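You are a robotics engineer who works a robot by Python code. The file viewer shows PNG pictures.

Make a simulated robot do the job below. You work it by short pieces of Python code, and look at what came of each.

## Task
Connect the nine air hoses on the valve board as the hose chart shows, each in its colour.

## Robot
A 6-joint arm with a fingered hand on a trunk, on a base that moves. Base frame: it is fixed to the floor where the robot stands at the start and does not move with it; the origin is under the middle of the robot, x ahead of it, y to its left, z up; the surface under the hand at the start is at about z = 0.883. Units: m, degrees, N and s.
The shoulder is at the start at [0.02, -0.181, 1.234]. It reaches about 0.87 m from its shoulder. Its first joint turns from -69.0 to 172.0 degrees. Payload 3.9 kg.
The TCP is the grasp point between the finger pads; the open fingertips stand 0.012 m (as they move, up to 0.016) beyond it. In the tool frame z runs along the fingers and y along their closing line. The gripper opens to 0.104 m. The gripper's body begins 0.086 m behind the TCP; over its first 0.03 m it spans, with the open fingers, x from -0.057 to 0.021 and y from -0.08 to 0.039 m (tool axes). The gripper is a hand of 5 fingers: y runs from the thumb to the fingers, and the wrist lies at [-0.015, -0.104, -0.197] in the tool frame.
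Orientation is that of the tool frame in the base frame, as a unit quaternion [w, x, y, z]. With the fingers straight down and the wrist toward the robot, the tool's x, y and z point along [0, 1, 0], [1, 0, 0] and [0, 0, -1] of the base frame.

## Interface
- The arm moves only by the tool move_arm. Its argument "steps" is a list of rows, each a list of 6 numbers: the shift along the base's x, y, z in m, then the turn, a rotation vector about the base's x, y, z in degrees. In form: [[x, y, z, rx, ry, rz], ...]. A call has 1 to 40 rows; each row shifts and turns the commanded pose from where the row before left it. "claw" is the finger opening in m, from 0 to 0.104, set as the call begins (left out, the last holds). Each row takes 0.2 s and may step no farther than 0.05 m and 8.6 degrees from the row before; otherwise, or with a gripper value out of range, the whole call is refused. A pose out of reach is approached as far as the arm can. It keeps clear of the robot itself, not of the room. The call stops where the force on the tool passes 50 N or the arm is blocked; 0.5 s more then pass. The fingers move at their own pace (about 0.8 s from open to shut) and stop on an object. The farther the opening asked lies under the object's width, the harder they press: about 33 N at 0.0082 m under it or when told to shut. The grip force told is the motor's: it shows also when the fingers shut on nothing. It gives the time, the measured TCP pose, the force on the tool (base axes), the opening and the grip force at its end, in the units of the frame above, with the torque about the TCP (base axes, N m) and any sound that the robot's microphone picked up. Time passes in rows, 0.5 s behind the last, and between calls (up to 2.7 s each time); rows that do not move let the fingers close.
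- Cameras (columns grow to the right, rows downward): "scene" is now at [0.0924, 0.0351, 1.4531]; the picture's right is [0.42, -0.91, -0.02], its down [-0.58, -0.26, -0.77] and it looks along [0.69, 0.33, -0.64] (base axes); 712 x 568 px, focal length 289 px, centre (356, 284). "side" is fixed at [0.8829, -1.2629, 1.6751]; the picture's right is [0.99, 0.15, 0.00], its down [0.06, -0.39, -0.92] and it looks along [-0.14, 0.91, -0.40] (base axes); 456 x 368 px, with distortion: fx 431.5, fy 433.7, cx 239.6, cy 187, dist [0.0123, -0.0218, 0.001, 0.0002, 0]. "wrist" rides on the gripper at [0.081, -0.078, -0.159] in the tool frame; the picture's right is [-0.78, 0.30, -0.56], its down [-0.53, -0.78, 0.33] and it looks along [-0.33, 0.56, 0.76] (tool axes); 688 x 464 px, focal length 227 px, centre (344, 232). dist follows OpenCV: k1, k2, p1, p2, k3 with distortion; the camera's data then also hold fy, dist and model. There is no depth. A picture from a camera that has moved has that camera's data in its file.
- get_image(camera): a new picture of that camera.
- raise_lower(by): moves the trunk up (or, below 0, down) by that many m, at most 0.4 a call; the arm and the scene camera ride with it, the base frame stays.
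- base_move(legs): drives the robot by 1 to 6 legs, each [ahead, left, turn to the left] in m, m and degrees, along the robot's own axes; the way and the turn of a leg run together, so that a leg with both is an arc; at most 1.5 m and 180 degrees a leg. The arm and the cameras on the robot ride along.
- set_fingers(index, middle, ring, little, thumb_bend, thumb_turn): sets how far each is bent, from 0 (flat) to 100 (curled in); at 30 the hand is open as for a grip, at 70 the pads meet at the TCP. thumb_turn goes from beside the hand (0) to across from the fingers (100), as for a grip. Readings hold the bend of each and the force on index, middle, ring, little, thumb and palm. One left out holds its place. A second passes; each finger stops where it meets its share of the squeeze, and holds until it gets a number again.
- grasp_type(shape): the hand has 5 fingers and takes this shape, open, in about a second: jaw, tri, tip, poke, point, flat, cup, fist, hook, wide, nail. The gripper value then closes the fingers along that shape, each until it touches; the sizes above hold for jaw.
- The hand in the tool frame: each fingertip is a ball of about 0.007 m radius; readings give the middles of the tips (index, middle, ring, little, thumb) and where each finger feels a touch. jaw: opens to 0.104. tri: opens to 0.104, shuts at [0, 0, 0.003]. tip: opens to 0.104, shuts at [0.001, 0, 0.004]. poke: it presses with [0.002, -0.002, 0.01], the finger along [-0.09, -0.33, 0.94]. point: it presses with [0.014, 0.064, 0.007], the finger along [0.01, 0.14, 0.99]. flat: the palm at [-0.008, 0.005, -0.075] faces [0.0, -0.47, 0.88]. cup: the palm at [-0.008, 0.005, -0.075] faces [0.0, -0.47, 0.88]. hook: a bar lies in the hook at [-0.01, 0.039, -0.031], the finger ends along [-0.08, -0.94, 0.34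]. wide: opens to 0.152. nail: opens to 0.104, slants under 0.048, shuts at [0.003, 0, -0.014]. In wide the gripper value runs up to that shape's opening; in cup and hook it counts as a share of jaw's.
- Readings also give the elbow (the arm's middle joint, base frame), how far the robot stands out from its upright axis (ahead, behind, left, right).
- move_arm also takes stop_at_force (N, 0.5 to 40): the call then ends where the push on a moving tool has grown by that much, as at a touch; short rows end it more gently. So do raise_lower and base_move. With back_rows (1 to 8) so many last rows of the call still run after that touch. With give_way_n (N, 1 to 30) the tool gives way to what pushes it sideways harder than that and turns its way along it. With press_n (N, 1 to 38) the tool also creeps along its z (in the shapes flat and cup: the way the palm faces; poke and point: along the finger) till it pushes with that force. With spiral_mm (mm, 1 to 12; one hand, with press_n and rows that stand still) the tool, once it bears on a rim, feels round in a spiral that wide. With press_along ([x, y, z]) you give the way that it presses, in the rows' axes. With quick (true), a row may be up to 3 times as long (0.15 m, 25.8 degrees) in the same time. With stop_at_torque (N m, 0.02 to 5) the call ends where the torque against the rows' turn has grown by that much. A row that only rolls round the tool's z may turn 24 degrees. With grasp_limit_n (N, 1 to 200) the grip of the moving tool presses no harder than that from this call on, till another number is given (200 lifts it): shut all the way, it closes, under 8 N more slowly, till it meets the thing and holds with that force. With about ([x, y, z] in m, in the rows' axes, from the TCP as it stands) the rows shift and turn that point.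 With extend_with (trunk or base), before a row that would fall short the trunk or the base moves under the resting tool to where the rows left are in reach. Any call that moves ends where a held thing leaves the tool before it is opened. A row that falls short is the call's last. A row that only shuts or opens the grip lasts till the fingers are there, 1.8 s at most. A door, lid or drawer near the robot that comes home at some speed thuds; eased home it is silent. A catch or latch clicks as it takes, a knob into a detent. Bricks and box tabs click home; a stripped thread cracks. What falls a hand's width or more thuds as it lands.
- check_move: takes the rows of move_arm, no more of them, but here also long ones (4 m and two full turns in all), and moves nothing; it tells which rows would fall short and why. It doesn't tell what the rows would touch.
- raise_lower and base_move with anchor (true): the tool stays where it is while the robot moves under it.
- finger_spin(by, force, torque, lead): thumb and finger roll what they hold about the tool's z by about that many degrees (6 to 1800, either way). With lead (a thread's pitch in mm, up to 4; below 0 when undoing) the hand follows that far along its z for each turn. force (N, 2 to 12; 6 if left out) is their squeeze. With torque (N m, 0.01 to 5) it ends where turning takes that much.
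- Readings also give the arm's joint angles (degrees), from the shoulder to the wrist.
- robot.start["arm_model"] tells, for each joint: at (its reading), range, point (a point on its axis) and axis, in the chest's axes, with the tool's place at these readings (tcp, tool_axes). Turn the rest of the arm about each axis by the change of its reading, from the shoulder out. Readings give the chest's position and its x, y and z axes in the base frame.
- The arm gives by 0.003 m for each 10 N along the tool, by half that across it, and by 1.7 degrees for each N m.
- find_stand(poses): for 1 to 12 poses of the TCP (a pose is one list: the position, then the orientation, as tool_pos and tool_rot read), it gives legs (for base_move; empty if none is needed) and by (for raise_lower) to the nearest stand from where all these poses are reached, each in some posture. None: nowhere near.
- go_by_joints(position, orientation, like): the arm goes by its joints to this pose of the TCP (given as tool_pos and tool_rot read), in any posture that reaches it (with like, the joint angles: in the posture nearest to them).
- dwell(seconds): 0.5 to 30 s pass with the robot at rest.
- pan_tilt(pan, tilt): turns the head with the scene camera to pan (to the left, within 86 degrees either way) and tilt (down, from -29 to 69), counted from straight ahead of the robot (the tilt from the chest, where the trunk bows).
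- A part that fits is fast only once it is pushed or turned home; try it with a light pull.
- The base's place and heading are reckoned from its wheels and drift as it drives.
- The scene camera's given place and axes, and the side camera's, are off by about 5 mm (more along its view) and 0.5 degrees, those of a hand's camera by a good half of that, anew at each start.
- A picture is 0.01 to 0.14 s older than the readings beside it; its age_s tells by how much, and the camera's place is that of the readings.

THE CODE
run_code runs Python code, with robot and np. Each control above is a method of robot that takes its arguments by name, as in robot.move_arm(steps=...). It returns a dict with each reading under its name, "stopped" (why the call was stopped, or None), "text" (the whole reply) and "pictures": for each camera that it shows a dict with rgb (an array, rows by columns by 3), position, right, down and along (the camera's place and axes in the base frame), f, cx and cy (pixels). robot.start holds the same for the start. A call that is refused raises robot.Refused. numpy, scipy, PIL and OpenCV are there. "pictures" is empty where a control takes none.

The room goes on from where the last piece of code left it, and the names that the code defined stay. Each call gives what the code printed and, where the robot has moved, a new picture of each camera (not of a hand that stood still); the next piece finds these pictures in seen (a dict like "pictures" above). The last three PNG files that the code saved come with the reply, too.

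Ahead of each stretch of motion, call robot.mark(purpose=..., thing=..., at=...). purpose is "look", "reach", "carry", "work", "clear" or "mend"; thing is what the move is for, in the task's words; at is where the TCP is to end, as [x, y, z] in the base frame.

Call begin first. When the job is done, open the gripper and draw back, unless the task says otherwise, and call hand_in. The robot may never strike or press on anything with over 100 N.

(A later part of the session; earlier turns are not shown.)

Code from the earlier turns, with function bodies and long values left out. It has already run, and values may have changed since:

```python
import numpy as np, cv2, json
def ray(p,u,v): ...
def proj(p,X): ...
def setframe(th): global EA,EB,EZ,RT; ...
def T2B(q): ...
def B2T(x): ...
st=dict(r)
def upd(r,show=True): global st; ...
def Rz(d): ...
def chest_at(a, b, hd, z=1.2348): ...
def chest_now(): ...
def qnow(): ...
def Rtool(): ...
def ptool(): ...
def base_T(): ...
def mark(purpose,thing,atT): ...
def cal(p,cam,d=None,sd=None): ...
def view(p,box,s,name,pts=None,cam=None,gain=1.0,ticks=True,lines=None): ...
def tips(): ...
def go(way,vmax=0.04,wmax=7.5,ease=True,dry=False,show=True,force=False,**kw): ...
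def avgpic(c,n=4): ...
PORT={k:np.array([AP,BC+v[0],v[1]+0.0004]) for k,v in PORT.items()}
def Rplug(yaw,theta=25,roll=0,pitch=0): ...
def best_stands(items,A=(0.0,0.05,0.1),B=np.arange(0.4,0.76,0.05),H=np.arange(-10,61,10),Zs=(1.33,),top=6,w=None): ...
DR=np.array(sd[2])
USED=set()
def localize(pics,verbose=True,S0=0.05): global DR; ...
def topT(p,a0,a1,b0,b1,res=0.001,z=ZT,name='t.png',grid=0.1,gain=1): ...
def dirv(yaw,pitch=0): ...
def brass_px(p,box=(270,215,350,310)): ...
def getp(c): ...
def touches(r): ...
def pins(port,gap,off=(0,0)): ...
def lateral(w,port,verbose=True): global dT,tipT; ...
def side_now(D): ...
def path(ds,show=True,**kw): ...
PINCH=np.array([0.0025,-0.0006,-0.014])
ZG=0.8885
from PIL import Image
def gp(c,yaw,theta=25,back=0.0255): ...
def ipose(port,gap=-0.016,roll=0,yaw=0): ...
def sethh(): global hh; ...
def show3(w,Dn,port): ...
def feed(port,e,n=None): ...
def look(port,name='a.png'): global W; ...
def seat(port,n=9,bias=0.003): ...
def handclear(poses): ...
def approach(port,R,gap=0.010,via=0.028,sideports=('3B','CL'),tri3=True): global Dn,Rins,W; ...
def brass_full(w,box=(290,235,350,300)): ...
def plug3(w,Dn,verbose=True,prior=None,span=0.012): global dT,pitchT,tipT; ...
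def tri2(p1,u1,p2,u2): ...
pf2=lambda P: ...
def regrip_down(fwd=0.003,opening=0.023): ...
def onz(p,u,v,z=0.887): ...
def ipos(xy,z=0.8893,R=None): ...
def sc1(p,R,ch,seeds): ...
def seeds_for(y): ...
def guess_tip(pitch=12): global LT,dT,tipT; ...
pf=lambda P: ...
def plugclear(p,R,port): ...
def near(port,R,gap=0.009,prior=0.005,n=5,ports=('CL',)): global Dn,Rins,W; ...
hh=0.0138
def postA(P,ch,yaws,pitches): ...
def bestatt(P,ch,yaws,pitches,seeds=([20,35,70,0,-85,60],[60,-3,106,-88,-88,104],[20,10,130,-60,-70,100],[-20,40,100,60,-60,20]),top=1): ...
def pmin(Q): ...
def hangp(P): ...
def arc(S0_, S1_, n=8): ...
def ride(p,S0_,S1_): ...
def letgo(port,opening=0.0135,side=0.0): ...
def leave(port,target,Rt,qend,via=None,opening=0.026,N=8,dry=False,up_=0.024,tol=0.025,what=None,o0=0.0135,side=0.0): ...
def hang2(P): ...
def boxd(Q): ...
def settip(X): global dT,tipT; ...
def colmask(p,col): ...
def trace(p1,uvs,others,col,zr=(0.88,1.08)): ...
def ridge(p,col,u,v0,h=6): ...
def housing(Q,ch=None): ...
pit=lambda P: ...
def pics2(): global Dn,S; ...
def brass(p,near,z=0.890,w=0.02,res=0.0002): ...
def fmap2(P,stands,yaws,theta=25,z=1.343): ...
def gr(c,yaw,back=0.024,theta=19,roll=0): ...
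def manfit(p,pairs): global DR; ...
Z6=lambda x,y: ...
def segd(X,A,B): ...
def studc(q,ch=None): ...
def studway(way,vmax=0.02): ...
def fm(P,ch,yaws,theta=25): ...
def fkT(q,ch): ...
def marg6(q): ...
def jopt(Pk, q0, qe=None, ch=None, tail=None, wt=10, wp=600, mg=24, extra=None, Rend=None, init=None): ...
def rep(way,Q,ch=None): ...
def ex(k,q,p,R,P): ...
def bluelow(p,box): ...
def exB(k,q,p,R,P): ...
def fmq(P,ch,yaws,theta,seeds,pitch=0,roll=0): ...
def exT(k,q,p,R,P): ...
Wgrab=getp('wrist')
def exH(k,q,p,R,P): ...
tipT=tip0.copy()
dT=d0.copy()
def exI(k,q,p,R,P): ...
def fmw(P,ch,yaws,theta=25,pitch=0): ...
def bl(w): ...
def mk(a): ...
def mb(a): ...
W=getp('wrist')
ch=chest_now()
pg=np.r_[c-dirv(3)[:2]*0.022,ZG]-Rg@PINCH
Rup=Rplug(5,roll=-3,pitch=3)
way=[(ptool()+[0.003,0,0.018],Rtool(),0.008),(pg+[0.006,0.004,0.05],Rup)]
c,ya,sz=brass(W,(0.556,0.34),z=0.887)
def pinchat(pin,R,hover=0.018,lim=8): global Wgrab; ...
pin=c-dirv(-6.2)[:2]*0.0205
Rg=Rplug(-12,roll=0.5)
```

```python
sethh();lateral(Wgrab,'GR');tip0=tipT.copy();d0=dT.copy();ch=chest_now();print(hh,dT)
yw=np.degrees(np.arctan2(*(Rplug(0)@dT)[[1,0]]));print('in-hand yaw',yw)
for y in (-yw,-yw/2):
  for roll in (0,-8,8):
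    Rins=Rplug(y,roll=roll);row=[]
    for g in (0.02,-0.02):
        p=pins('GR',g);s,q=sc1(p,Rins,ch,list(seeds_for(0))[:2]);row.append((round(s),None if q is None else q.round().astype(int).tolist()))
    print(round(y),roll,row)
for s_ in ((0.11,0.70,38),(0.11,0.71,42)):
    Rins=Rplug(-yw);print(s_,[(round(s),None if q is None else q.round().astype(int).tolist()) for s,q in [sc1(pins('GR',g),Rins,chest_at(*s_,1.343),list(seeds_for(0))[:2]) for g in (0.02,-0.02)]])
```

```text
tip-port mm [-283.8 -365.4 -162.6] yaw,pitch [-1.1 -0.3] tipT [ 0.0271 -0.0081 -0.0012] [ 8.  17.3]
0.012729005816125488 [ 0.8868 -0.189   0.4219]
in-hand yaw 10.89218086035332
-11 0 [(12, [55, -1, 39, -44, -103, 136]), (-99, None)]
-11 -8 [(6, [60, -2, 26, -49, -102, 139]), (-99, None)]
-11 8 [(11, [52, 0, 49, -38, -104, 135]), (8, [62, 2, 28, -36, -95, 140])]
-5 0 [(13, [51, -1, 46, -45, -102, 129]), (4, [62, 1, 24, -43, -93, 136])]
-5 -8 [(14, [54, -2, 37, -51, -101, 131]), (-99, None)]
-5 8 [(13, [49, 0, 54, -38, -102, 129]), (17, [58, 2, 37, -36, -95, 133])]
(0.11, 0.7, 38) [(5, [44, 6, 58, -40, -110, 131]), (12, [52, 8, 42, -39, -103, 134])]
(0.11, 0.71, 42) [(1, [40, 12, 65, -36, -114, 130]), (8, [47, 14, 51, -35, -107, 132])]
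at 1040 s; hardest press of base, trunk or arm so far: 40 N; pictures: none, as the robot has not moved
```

```python
for s_ in (base_T(),(0.115,0.71,33),(0.115,0.71,35)):
  ch_=chest_at(*s_,1.3405)
  for y,roll,pi_ in ((-8,6,0),(-8,12,0),(-8,18,0),(-10,12,0)):
    Rins=Rplug(y,roll=roll,pitch=pi_);v=Rins@dT
    print(np.round(s_,2),y,roll,np.degrees([np.arctan2(v[1],v[0]),np.arcsin(v[2])]).round(1),[(round(s),None if q is None else q.round().astype(int).tolist()) for s,q in [sc1(pins('GR',g),Rins,ch_,list(seeds_for(0))[:2]) for g in (0.015,-0.028)]],handclear([(pins('GR',-0.016),Rins)])[0])
```

```text
[ 0.11  0.69 32.67] -8 6 [2.9 0.7] [(11, [48, 0, 54, -39, -104, 131]), (14, [58, 3, 34, -37, -96, 135])] hand a<=0.844 (end 0.844) z>=1.042 b<=0.766 | cam a<=0.866
[ 0.11  0.69 32.67] -8 12 [2.7 1.8] [(10, [47, 2, 60, -33, -105, 131]), (18, [55, 4, 42, -32, -97, 134])] hand a<=0.843 (end 0.843) z>=1.038 b<=0.758 | cam a<=0.863
[ 0.11  0.69 32.67] -8 18 [2.5 2.9] [(10, [45, 3, 65, -28, -105, 132]), (18, [53, 5, 49, -26, -97, 134])] hand a<=0.843 (end 0.843) z>=1.033 b<=0.751 | cam a<=0.861
[ 0.11  0.69 32.67] -10 12 [0.7 1.8] [(10, [47, 1, 58, -34, -105, 133]), (18, [57, 4, 40, -32, -97, 137])] hand a<=0.844 (end 0.844) z>=1.038 b<=0.762 | cam a<=0.865
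[ 0.12  0.71 33.  ] -8 6 [2.9 0.7] [(8, [44, 3, 62, -38, -107, 128]), (15, [52, 5, 46, -36, -100, 131])] hand a<=0.844 (end 0.844) z>=1.042 b<=0.766 | cam a<=0.866
[ 0.12  0.71 33.  ] -8 12 [2.7 1.8] [(8, [42, 4, 67, -32, -107, 129]), (15, [50, 6, 52, -30, -100, 131])] hand a<=0.843 (end 0.843) z>=1.038 b<=0.758 | cam a<=0.863
[ 0.12  0.71 33.  ] -8 18 [2.5 2.9] [(8, [41, 6, 72, -26, -107, 130]), (14, [48, 8, 58, -24, -101, 132])] hand a<=0.843 (end 0.843) z>=1.033 b<=0.751 | cam a<=0.861
[ 0.12  0.71 33.  ] -10 12 [0.7 1.8] [(7, [43, 4, 65, -32, -108, 131]), (15, [51, 6, 50, -30, -100, 133])] hand a<=0.844 (end 0.844) z>=1.038 b<=0.762 | cam a<=0.865
[ 0.12  0.71 35.  ] -8 6 [2.9 0.7] [(7, [43, 5, 64, -36, -108, 128]), (14, [51, 7, 49, -35, -101, 131])] hand a<=0.844 (end 0.844) z>=1.042 b<=0.766 | cam a<=0.866
[ 0.12  0.71 35.  ] -8 12 [2.7 1.8] [(6, [41, 7, 69, -30, -109, 129]), (13, [49, 8, 55, -29, -102, 131])] hand a<=0.843 (end 0.843) z>=1.038 b<=0.758 | cam a<=0.863
[ 0.12  0.71 35.  ] -8 18 [2.5 2.9] [(6, [39, 8, 74, -24, -109, 131]), (13, [47, 10, 60, -22, -102, 132])] hand a<=0.843 (end 0.843) z>=1.033 b<=0.751 | cam a<=0.861
[ 0.12  0.71 35.  ] -10 12 [0.7 1.8] [(6, [42, 6, 68, -31, -109, 131]), (13, [50, 8, 53, -29, -102, 133])] hand a<=0.844 (end 0.844) z>=1.038 b<=0.762 | cam a<=0.865
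at 1040 s; hardest press of base, trunk or arm so far: 40 N; pictures: none, as the robot has not moved
```

```python
Rins=Rplug(-9,roll=12);pI=pins('GR',0.02);s,qI=sc1(pI,Rins,ch,list(seeds_for(0))[:2]);p0=ptool()
Pk=np.array([p0+[0,0.006,0.035],(0.55,0.40,0.98),(0.575,0.48,1.055),(0.615,0.575,1.105),(0.68,0.66,1.11),(0.75,0.695,1.07),pI])
tl=[(dirv(-8,3),1),(dirv(0,12),0.6),(dirv(10,20),0.5),(dirv(15,22),0.5),(dirv(10,18),0.5),(dirv(0,8),0.7),None]
way,Q=jopt(Pk,qnow(),qI,tail=tl,extra=exI,wp=300,Rend=Rins,mg=20);way[-1]=(pI,Rins);way[0]=(way[0][0],way[0][1],0.012);rep(way,Q)
if go(way,dry=True,vmax=0.03):
    mark('carry','far blue hose plug to GATE R',pI)
    r=go(way,vmax=0.03,show=False);print(r['stopped'],st['touch'],st['finger forces'])
    S=cal(avgpic('scene',2),'scene');W=cal(avgpic('wrist',2),'wrist');localize([S,W],S0=0.008)
    Dn=side_now(avgpic('side',6));sethh();print(brass_px(W,(285,235,350,300)))
    x=plug3(W,Dn,prior=0.002);print((x-PORT['GR'])*1000);show3(W,Dn,'GR')
```

```text
[0.538 0.345 0.908] axis yaw,pitch [3. 2.] z [ 0.46 -0.18 -0.87] [-39.  35. 117. -25. -97. 146.] m 18 body 0.18 stud 0.59 hand a 0.544
[0.553 0.402 0.977] axis yaw,pitch [14.  4.] z [ 0.55 -0.2  -0.81] [-33.  26. 124. -43. -97. 126.] m 18 body 0.132 stud 0.62 hand a 0.56
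[0.582 0.478 1.05 ] axis yaw,pitch [19. 10.] z [ 0.62 -0.06 -0.78] [-17.  15. 131. -48. -97. 107.] m 13 body 0.094 stud 0.68 hand a 0.589
[0.631 0.568 1.1  ] axis yaw,pitch [25. 14.] z [ 0.59  0.22 -0.78] [   3.    8.  132.  -38. -101.   93.] m 12 body 0.061 stud 0.75 hand a 0.639
[0.702 0.658 1.115] axis yaw,pitch [26. 10.] z [ 0.45  0.38 -0.81] [  24.    4.  114.  -29. -107.   93.] m 8 body 0.056 stud 0.81 hand a 0.714
[0.757 0.697 1.068] axis yaw,pitch [13.  5.] z [ 0.44  0.32 -0.84] [  34.    1.   89.  -32. -103.  109.] m 12 body 0.076 stud 0.85 hand a 0.765
[0.8   0.704 1.035] axis yaw,pitch [-9.  0.] z [ 0.45  0.12 -0.89] [  49.    1.   55.  -34. -103.  133.] m 12 body 0.125 stud 0.88 hand a 0.808
rows 25 err 0.0 qmin [ -38.    1.   55.  -46. -106.   92.] qmax [ 49.  41. 132.  -4. -97. 161.] qend [  49.    1.   55.  -34. -104.  133.] step 11.0 elbow minz 1.014 wrist max a,b 0.714 0.785
    hand a<=0.808 (end 0.808) z>=0.888 b<=0.760 | cam a<=0.828
None [[0.0024, 0.0049, -0.013], None, None, None, [0.0052, -0.008, -0.013]] [8.4, 0.1, 0.0, 0.0, 8.1, 0.0]
drift [ 8.8 -3.9] -2.96 n 22 rms 0.68 base [ 0.105  0.685 32.743]
(array([319.4, 265.5]), np.float64(14.8), array([ 6.6, 17.5]))
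brass(tool) [ 0.0199 -0.0058 -0.0053] L 0.0183 q 6.6 in-hand pitch 1.5 world yaw,pitch [0.2 3.1]
[-22.1336  -3.8377   1.9719]
at 1046 s; hardest press of base, trunk or arm so far: 40 N; pictures: scene, wrist, side, a.png
```

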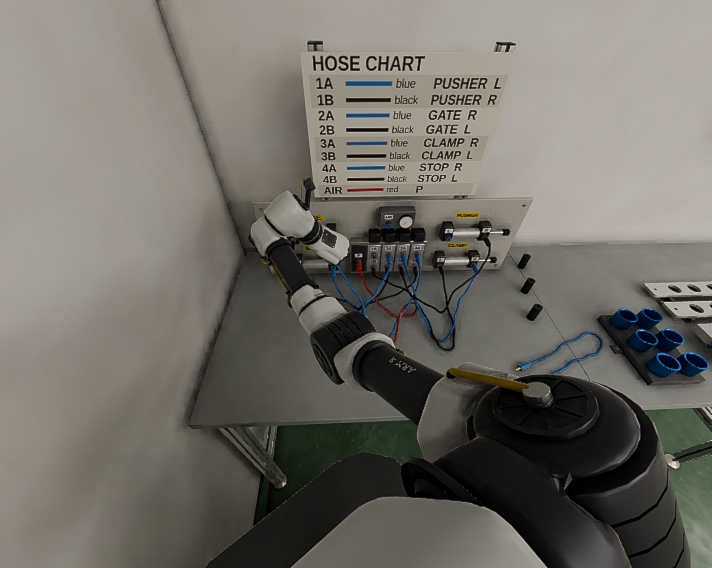

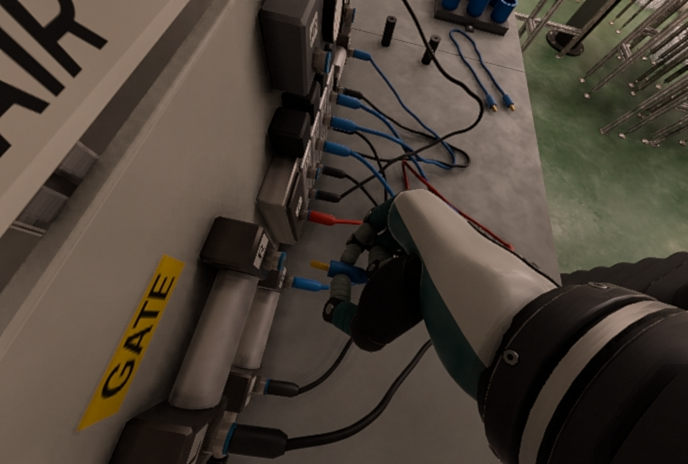

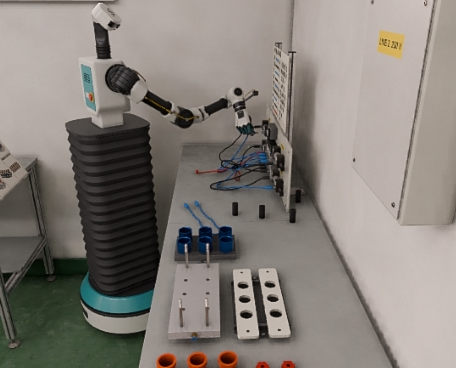

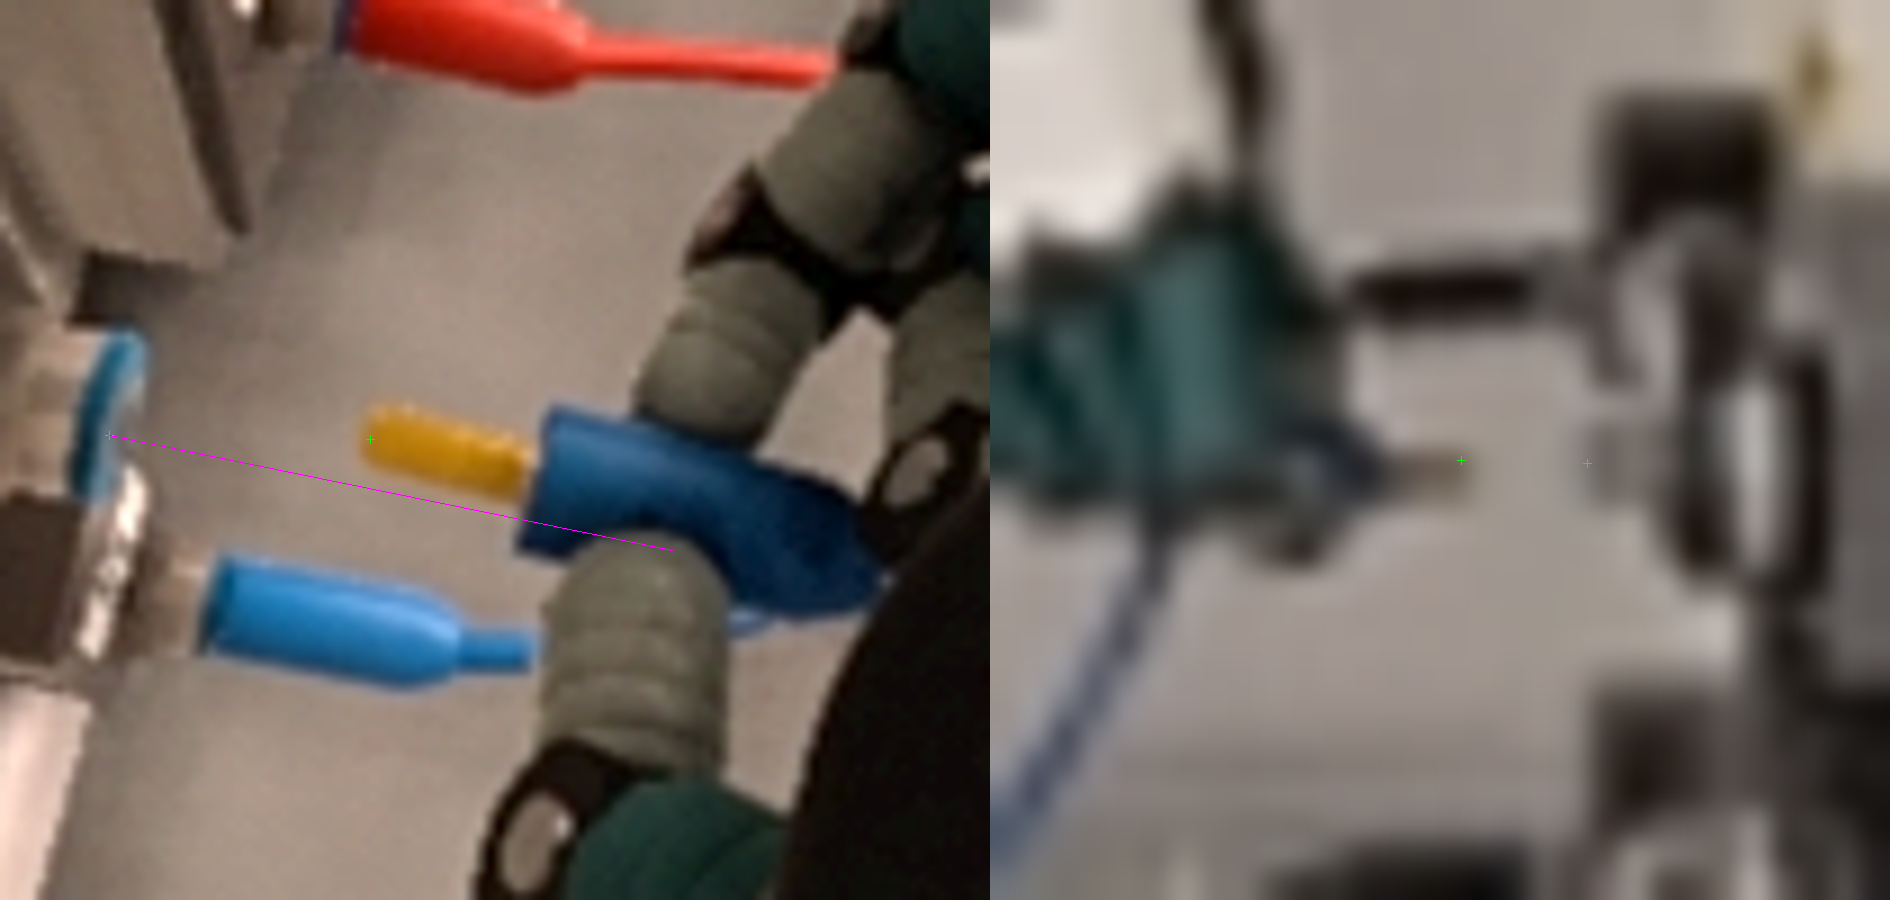

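```python
Dsave=DR.copy();localize([W],S0=0.006,verbose=2)
Dn=side_now(avgpic('side',6));x=plug3(W,Dn,prior=0.002);print((x-PORT['GR'])*1000);show3(W,Dn,'GR')
o,d=ray(W,283.6,260.9);print(B2T(o+d*(PORT['GR'][2]-o[2])/d[2])-PORT['GR'])
```

```text
drift [ 9. -3.] -2.87 n 3 rms 0.69 base [ 0.105  0.686 32.828]
[('1A', [-0.1, 0.0]), ('AIR', [-0.0, 1.8]), ('GR', [0.1, -0.3])]
brass(tool) [ 0.0197 -0.0056 -0.0048] L 0.0183 q 6.8 in-hand pitch -0.1 world yaw,pitch [-0.1  1.4]
[-22.78    -1.9125   1.2097]
[-0.0012 -0.      0.    ]
at 1046 s; hardest press of base, trunk or arm so far: 40 N; pictures: a.png
```

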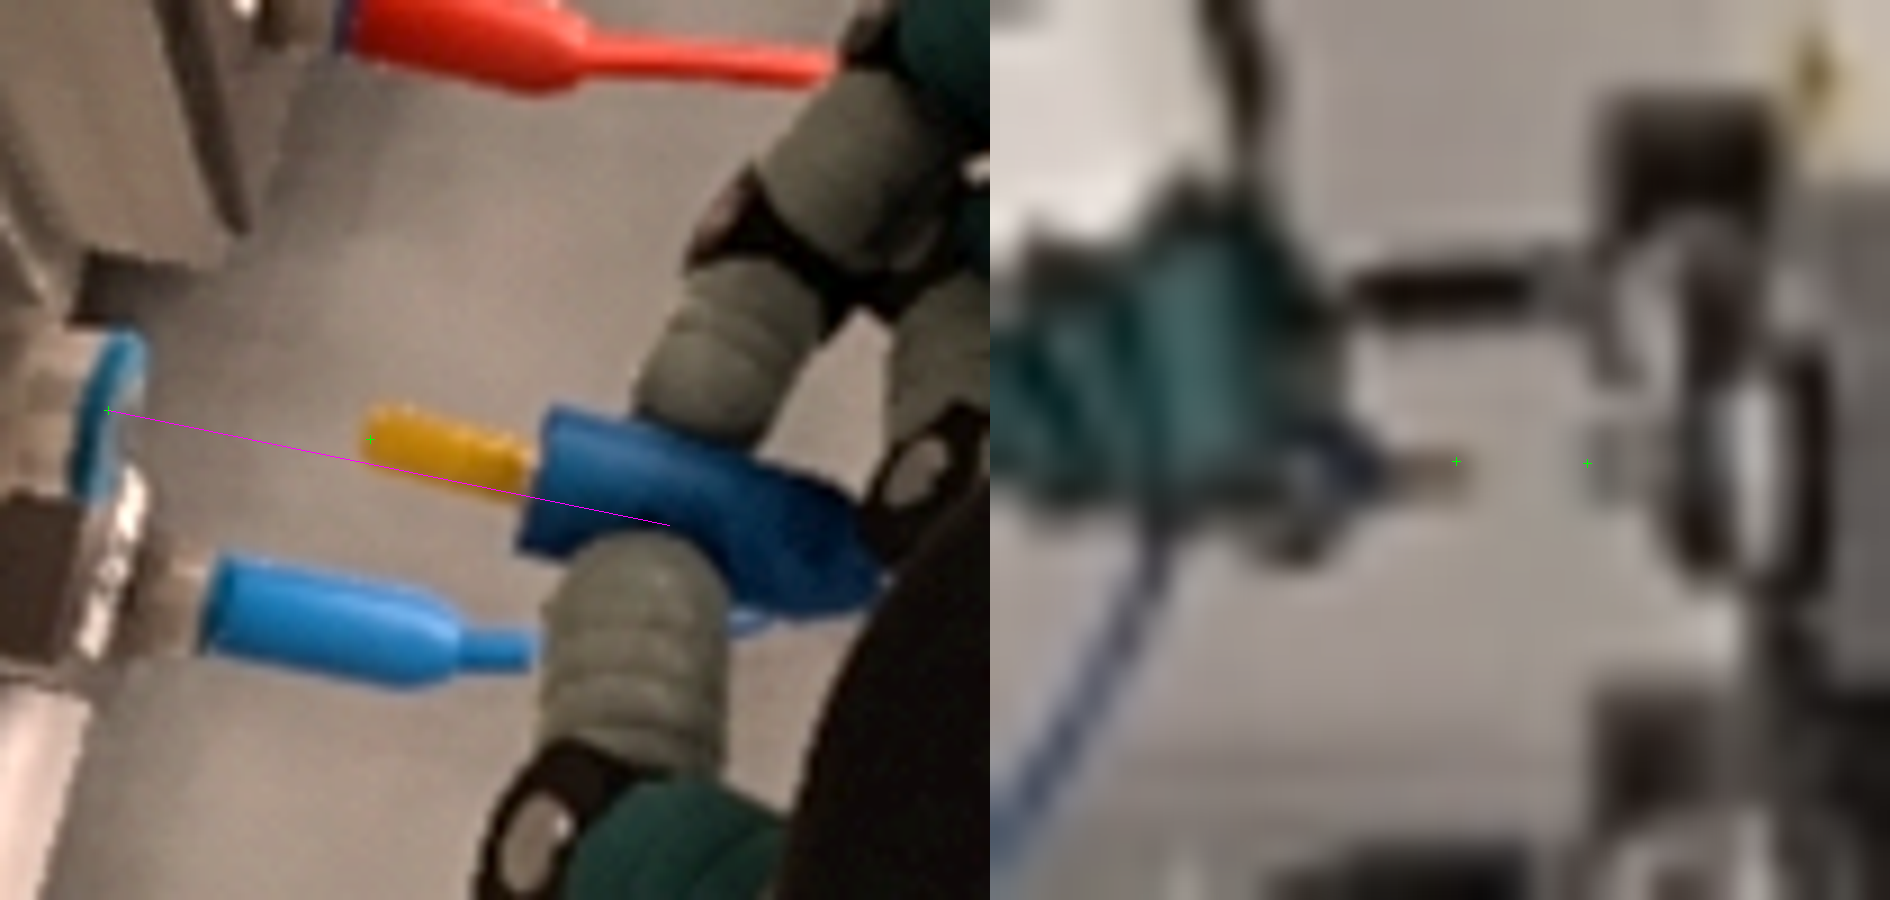

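```python
mark('work','push the blue hose into GATE R',pins('GR',-0.016))
r=go([(pins('GR',0.007,off=(0,0.0005)),Rins)],vmax=0.008,show=False)
W=getp('wrist');x=plug3(W,None,prior=0.0);e=x-PORT['GR'];print(e*1000,brass_px(W,(295,232,350,290)))
x=feed('GR',np.array([e[0],e[1],e[2]-0.0005]),n=9);look('GR')
```

```text
brass(tool) [ 0.0198 -0.0056 -0.0054] L 0.0184 q None in-hand pitch 1.6 world yaw,pitch [-0.9  3. ]
[-6.8276 -1.7038 -0.8275] (array([319.6, 265.3]), np.float64(15.7), array([ 6.5, 17.3]))
feed: stop True tip-port [-2.2  1.5  0.7] F [-1.   0.9  0. ]
brass (array([320. , 266.1]), np.float64(12.9), array([ 6.6, 17.2]))
at 1049 s; hardest press of base, trunk or arm so far: 40 N; pictures: scene, wrist, side, a.png
```

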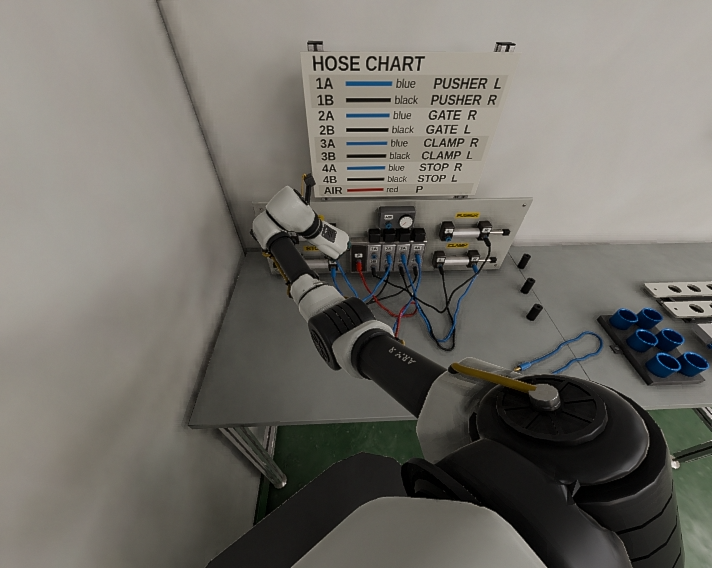

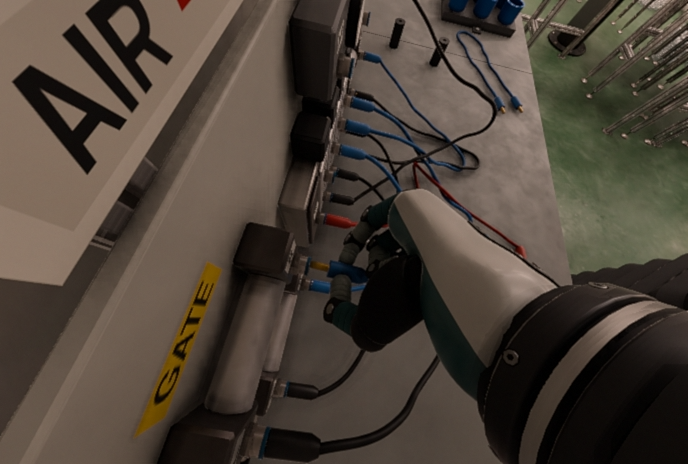

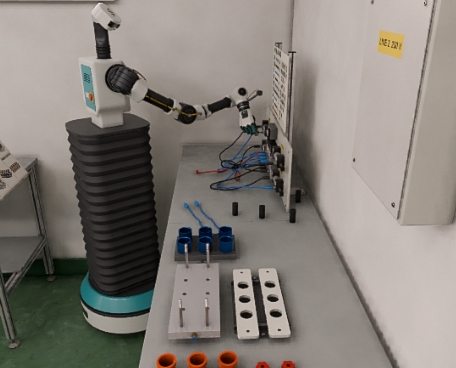

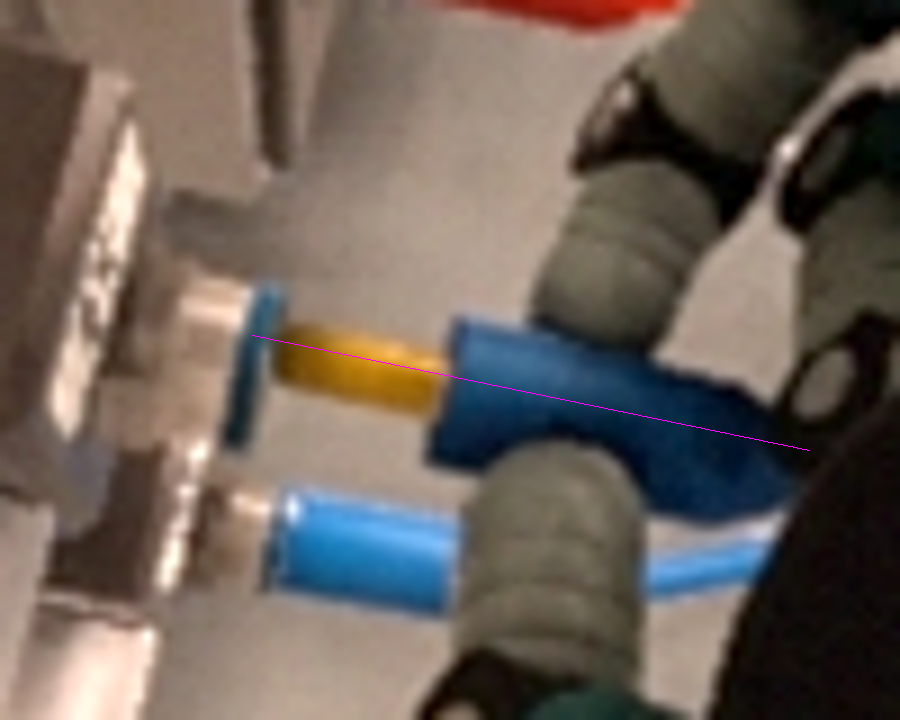

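```python
Dn=side_now(avgpic('side',10));u=proj(Dn,T2B(PORT['GR']));print(u)
view(Dn,(u[0]-12,u[1]-10,u[0]+8,u[1]+10),40,'a.png',gain=1.3,pts=[PORT['GR']])
a=Dn['rgb'][int(u[1])-4:int(u[1])+5,int(u[0])-7:int(u[0])+4].astype(int);print(int(u[0])-7,int(u[1])-4);print(a[...,0]-a[...,2]);print(a.mean(2).round().astype(int))
```

```text
[261.923  132.4384]
254 128
[[-19  -9   0   6   9  11  10  10   9   9   9]
 [-20 -12  -2   5   9  13  13  12  10  10   9]
 [-20 -13  -5   0   5  11  14  13  12  11   9]
 [-15 -10  -6  -5  -1   9  14  13  12  13  10]
 [ -6  -3  -1  -3   0   8  14  13  12  13  10]
 [  3   3   4   3   5  11  14  13  12  12  10]
 [  8   7   8   8   9  12  12  13  13  12  10]
 [ 11  11  11  12  12  13  14  13  13  13  11]
 [ 14  13  13  13  14  14  13  14  14  13  13]]
[[ 46  32  26  40  94 105 106  90  55  93 111]
 [ 54  38  34  64 113 116 117 113  60  72 105]
 [ 58  38  30  61 111 117 115 117 104  95  89]
 [ 60  44  40  37  52 111 110  86  70  82  63]
 [ 40  41  44  37  25  55  56  47  54  79  65]
 [ 25  33  52  62  53  97 107  95  78  82  52]
 [ 68  58  61  61  93 115 112 111 113 115  56]
 [114  44  52  73 108 113 111 112 116 119  79]
 [122 116 120 120 117 112 111 111 112 116 117]]
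at 1049 s; hardest press of base, trunk or arm so far: 40 N; pictures: a.png
```

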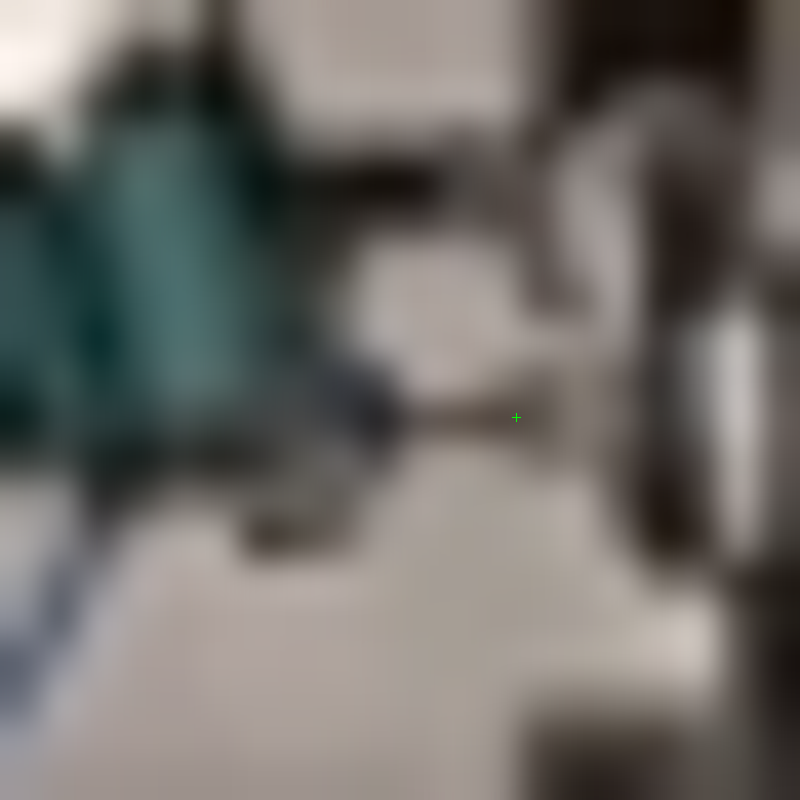

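```python
r=path([[0,0.0014,0.0002]]+[[0.0015,0,0]]*6,stop_at_force=3.5,show=False);print(bool(r['stopped']),(np.array(r['wrist_force'])@RT).round(1),(ptool()+Rtool()@tipT-PORT['GR'])*1000,r['finger forces']);look('GR')
```

```text
True [-2.  -0.4 -0.7] [-2.7632  4.3303 -0.0704] [8.7, 0.1, 0.1, 0.1, 8.5, 0.1]
brass (array([320.8, 265.9]), np.float64(15.3), array([ 6.4, 14.8]))
at 1051 s; hardest press of base, trunk or arm so far: 40 N; pictures: scene, wrist, side, a.png
```

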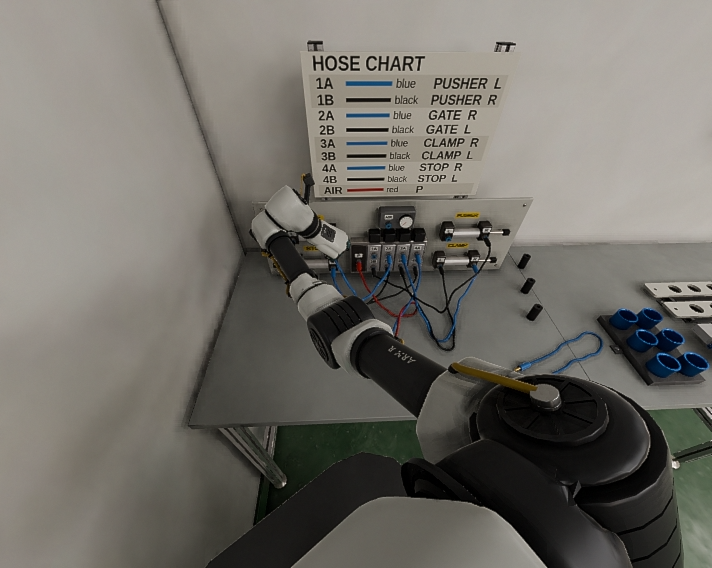

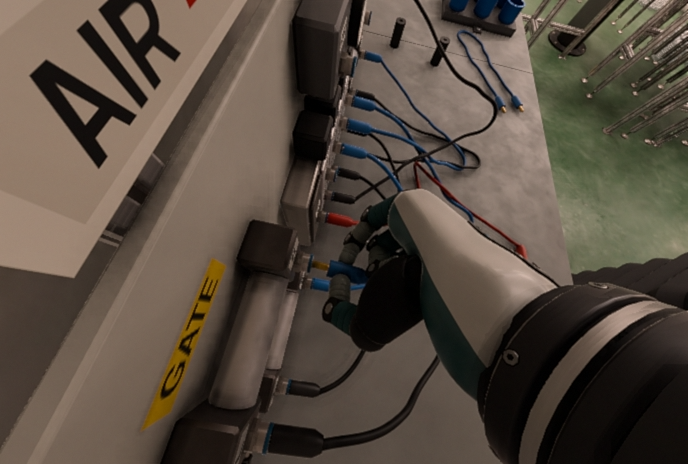

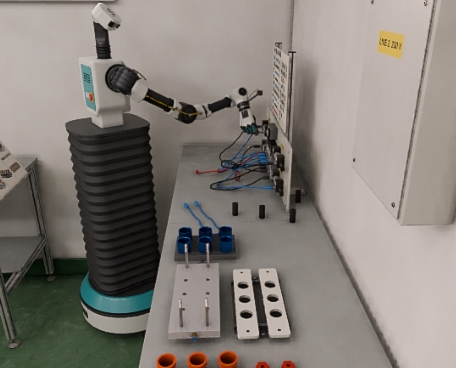

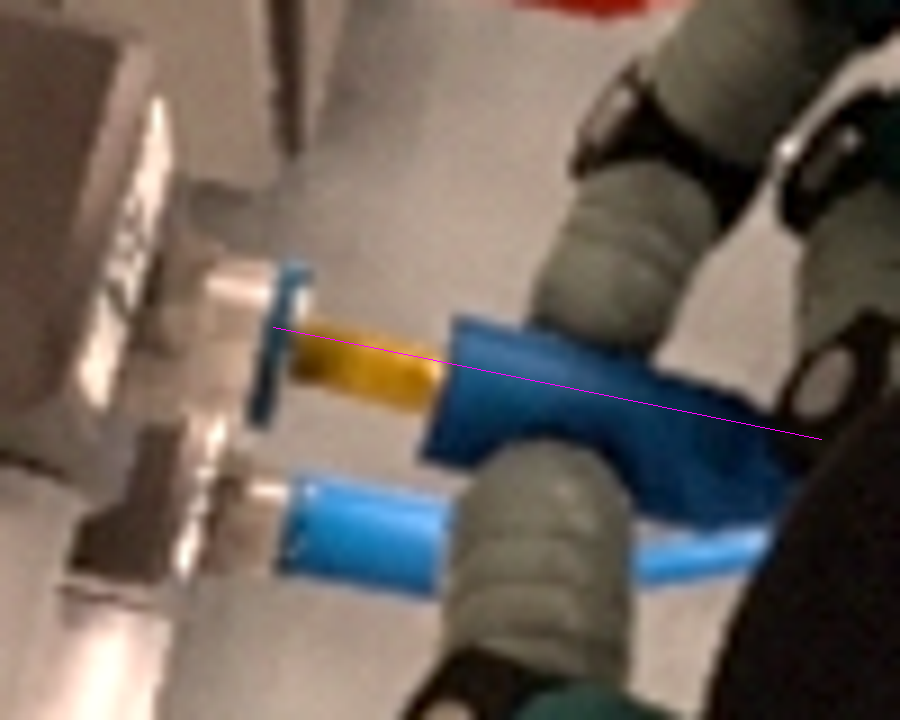

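```python
r=path([[0.0015,-0.0003,0]]*2+[[0.0015,0,0]]*3,stop_at_force=5,show=False);print(bool(r['stopped']),(np.array(r['wrist_force'])@RT).round(1),(ptool()+Rtool()@tipT-PORT['GR'])*1000,r['finger forces'],qnow());look('GR')
```

```text
False [-3.   0.1  0.4] [5.4482 3.6725 1.3296] [8.8, 0.0, 0.0, 0.1, 9.0, 0.1] [ 54.    2.2  46.  -32.8 -99.7 135. ]
brass (array([325. , 267.6]), np.float64(8.6), array([6. , 7.3]))
at 1053 s; hardest press of base, trunk or arm so far: 40 N; pictures: scene, wrist, side, a.png
```

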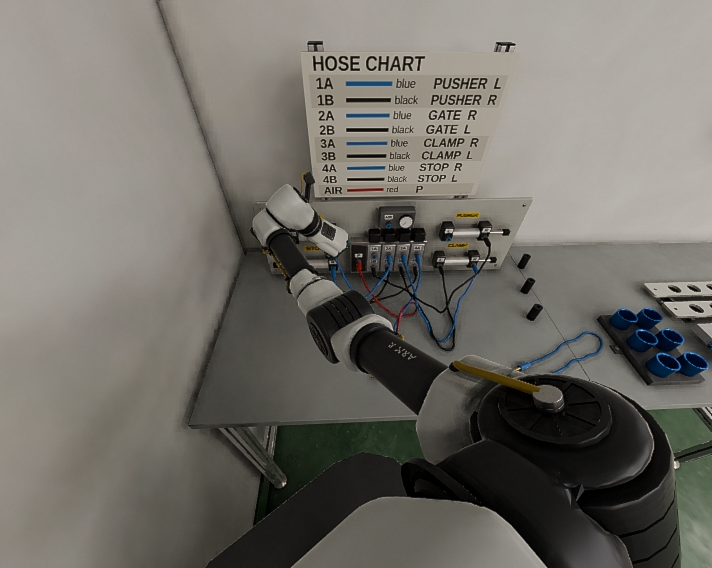

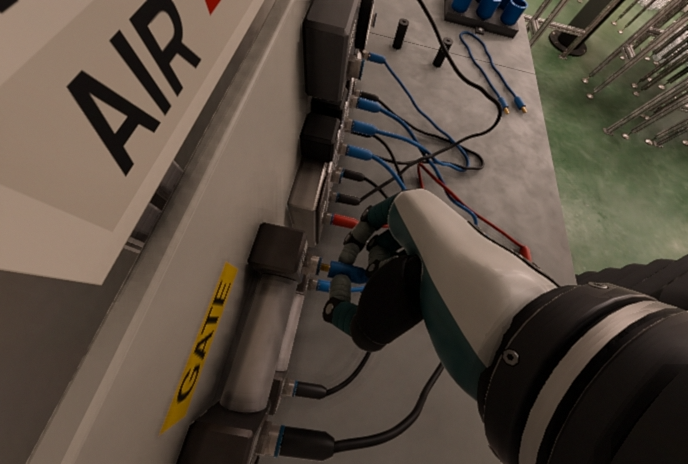

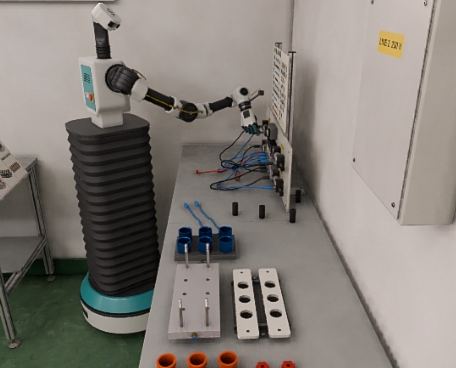

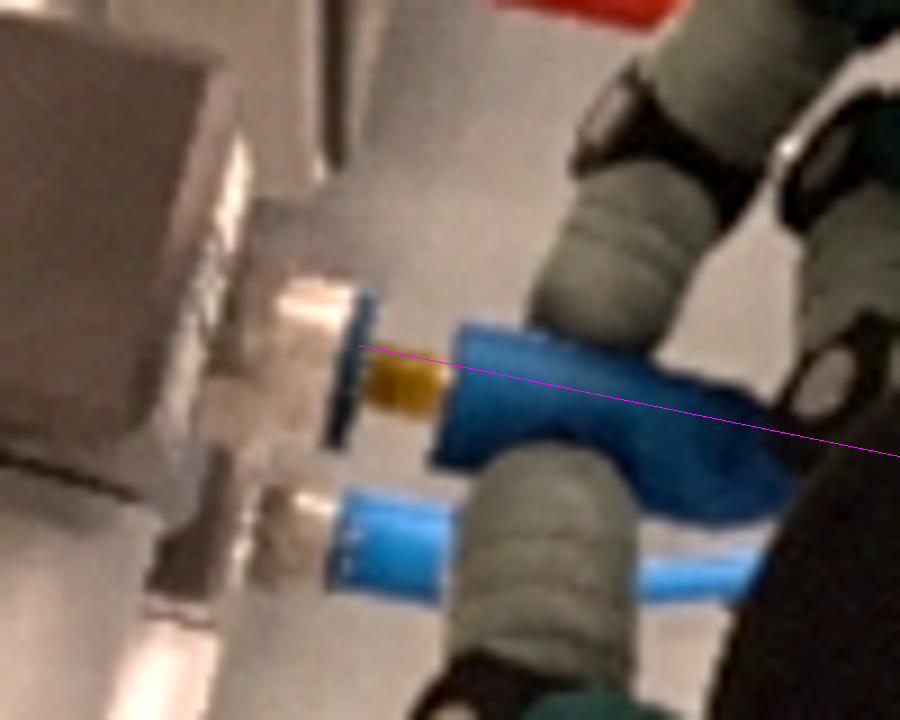

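```python
okk=seat('GR',n=9,bias=0.002);print(okk)
if okk:
    F=np.array(st['wrist_force'])@RT;d=np.array([-(max(-F[0],0)*0.00055+0.005),F[1]*0.0005,F[2]*0.0004])
    mark('work','light pull on the hose at GATE R',ptool()+[-0.003,0,0])
    r=path([d/3]*3+[[0,0,0]]*2,show=False);print('pull',(np.array(r['mean force'])@RT).round(1),d);look('GR','b.png')
```

```text
grip [21.0, 0.0, 0.1, 0.1, 21.6, 0.1] [[0.004, 0.0034, -0.0128], None, None, None, [0.005, -0.0092, -0.0117]] [-1.2  1.3  0.2]
t 1056.1 stop None T [0.8387 0.708  1.0362] F [-19.6133  -2.0712   0.9   ] M [ 0.0594 -0.2024  0.01  ] gap 0.0052 gf 21.7 ff [24.1, 0.0, 0.0, 0.1, 21.0, 0.0] q [58.2, 2.8, 0.0, 37.5, -32.3, -96.1, 136.8]
{'touch': [[0.003, 0.0047, -0.0123], None, None, None, [0.0042, -0.008, -0.0121]], "joints allow a turn about the tool's z of": [20.0, -240.0], 'heard': 'snap', 'hardest press of base, trunk or arm so far': '40 N', 'stops so far': 1}
brass None
True
pull [ 7.2 -0.4 -1.2] [-0.0158 -0.001   0.0004]
brass None
at 1057 s; hardest press of base, trunk or arm so far: 40 N; pictures: scene, wrist, side, a.png, b.png
```

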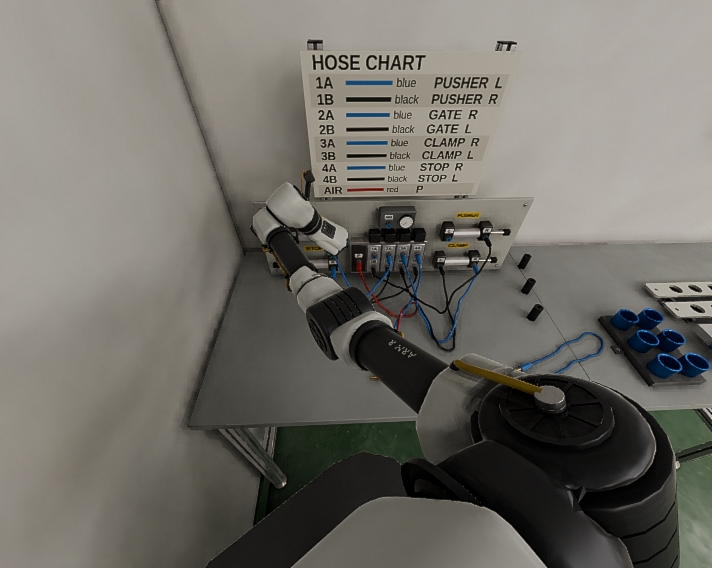

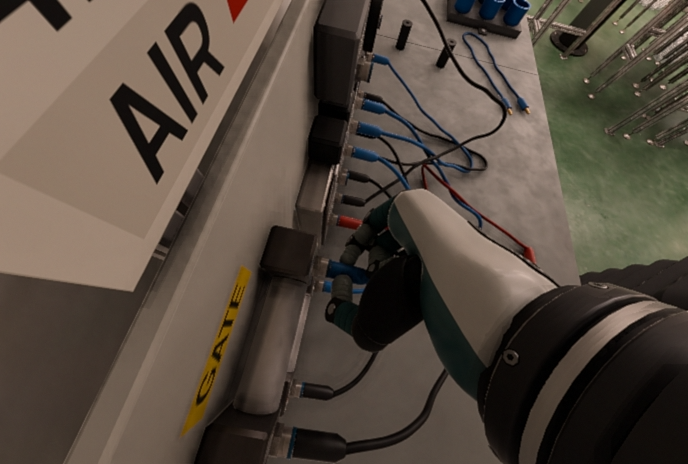

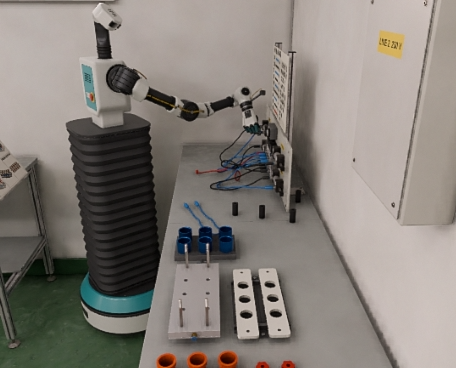

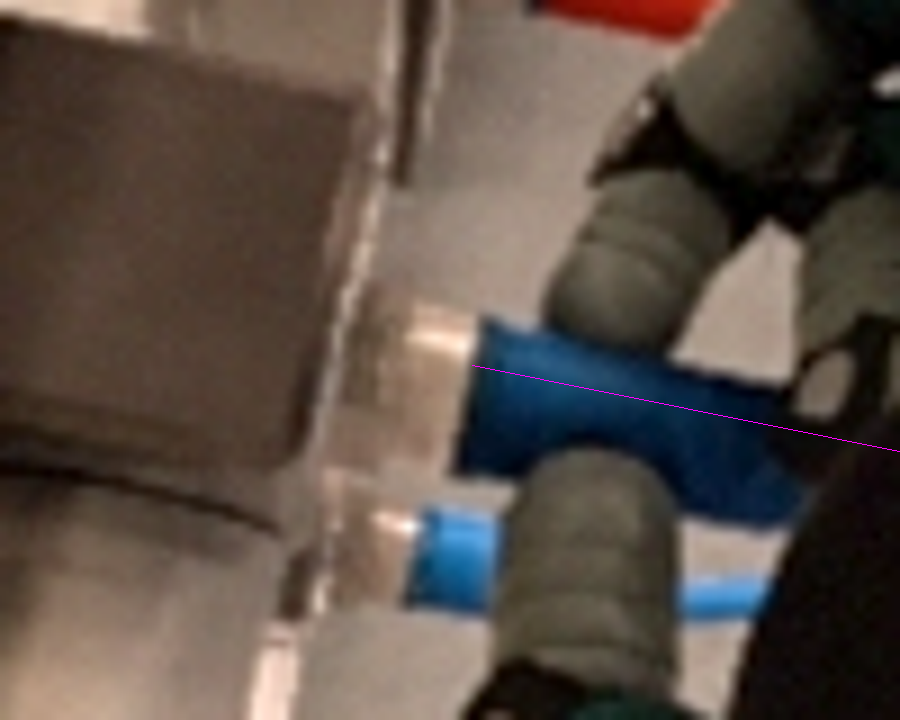

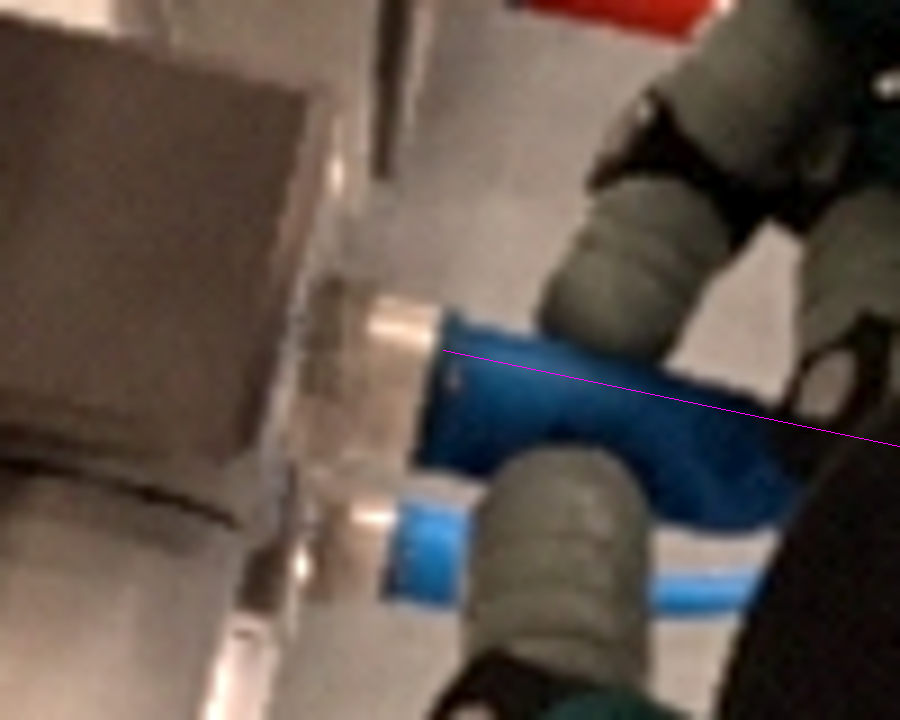

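```python
print(USED)
S=getp('scene')
pG,RG=gp((0.468,0.222),110,back=0.027);pP,RP=ipose('PL',gap=-0.02);pP2,_=ipose('PL',gap=0.015)
items=[(pG,RG,[0,45,105,20,-60,50]),(pG+[0,0,0.04],RG,[0,45,105,20,-60,50]),(pP,RP,[30,15,70,-30,-95,120]),(pP2,RP,[30,15,70,-30,-95,120])]
out=best_stands(items,A=(0.04,0.08,0.11),B=np.arange(0.15,0.56,0.05),H=np.arange(0,46,5),Zs=(1.341,),top=8)
pG2,RG2=gp((0.50,0.44),105,back=0.027);pA,RA=ipose('1A',gap=-0.02);pA2,_=ipose('1A',gap=0.015)
items=[(pG2,RG2,[0,45,105,20,-60,50]),(pA,RA,[30,15,70,-30,-95,120]),(pA2,RA,[30,15,70,-30,-95,120])]
out=best_stands(items,A=(0.08,0.11),B=np.arange(0.4,0.71,0.05),H=np.arange(15,46,5),Zs=(1.341,),top=5)
```

```text
{'4A', 'SR', 'P', 'SL', 'CR', '2A', '3B', '3A', '4B', '2B', 'GR', '1B', 'GL', 'CL', 'PR'}
11.1 (0.11, 0.55, 5.0, 1.341) [28. 14. 11. 13.] [[-26, 64, 102, 98, -38, -19], [-36, 83, 107, 117, -24, -23], [59, -8, 31, -47, -79, 115], [49, -10, 50, -48, -85, 108]]
8.4 (0.11, 0.25, 40.0, 1.341) [15.  8. 10. 11.] [[-51, 33, 128, 6, -32, 59], [-58, 47, 132, -6, -31, 82], [60, 1, 30, -43, -97, 135], [51, -1, 46, -45, -104, 131]]
6.1 (0.11, 0.3, 30.0, 1.341) [17. 12.  6. 16.] [[-46, 39, 127, 22, -32, 45], [-54, 53, 131, 8, -28, 69], [62, -5, 26, -46, -92, 133], [52, -7, 44, -48, -99, 127]]
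4.5 (0.11, 0.45, 10.0, 1.341) [23.  7.  5.  9.] [[-33, 56, 117, 68, -33, 8], [-44, 74, 122, 61, -17, 27], [62, -12, 25, -49, -82, 124], [51, -14, 45, -52, -89, 116]]
3.1 (0.11, 0.4, 15.0, 1.341) [22. 11.  3.  9.] [[-37, 51, 122, 52, -32, 21], [-47, 67, 126, 39, -21, 45], [63, -12, 23, -49, -85, 128], [52, -14, 44, -52, -92, 120]]
2.5 (0.11, 0.5, 5.0, 1.341) [31. 20.  2.  9.] [[-25, 56, 109, 81, -41, -6], [-32, 71, 116, 85, -30, 1], [63, -13, 22, -49, -78, 121], [51, -14, 44, -51, -85, 113]]
-1.0 (0.08, 0.55, 10.0, 1.341) [21.  7. -1. 19.] [[-30, 70, 99, 108, -31, -23], [-59, 90, 96, 13, 21, 83], [65, -3, 19, -44, -74, 119], [53, -4, 44, -44, -84, 111]]
-2.3 (0.11, 0.35, 20.0, 1.341) [19. 14. -2. 10.] [[-39, 43, 125, 40, -36, 28], [-45, 55, 130, 32, -30, 46], [65, -11, 18, -48, -86, 133], [54, -13, 41, -51, -94, 125]]
10.4 (0.11, 0.5, 40.0, 1.341) [10. 13. 17.] [[-56, 46, 121, -11, -23, 91], [53, 4, 33, -41, -92, 136], [44, 2, 48, -42, -98, 133]]
7.2 (0.11, 0.55, 30.0, 1.341) [14.  7. 19.] [[-49, 49, 122, 13, -24, 64], [55, -2, 27, -45, -87, 135], [46, -4, 45, -46, -93, 130]]
6.0 (0.11, 0.6, 25.0, 1.341) [ 6. 11. 18.] [[-51, 58, 118, 18, -16, 64], [53, -3, 31, -46, -85, 130], [44, -5, 48, -47, -91, 125]]
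3.1 (0.11, 0.45, 45.0, 1.341) [15.  3. 16.] [[-51, 35, 125, -5, -32, 78], [57, 5, 23, -40, -91, 142], [48, 3, 42, -41, -99, 138]]
1.9 (0.11, 0.55, 35.0, 1.341) [ 2. 18. 18.] [[-64, 72, 108, -66, -16, 166], [50, 3, 38, -42, -91, 132], [42, 1, 53, -43, -97, 128]]
at 1057 s; hardest press of base, trunk or arm so far: 40 N; pictures: none, as the robot has not moved
```

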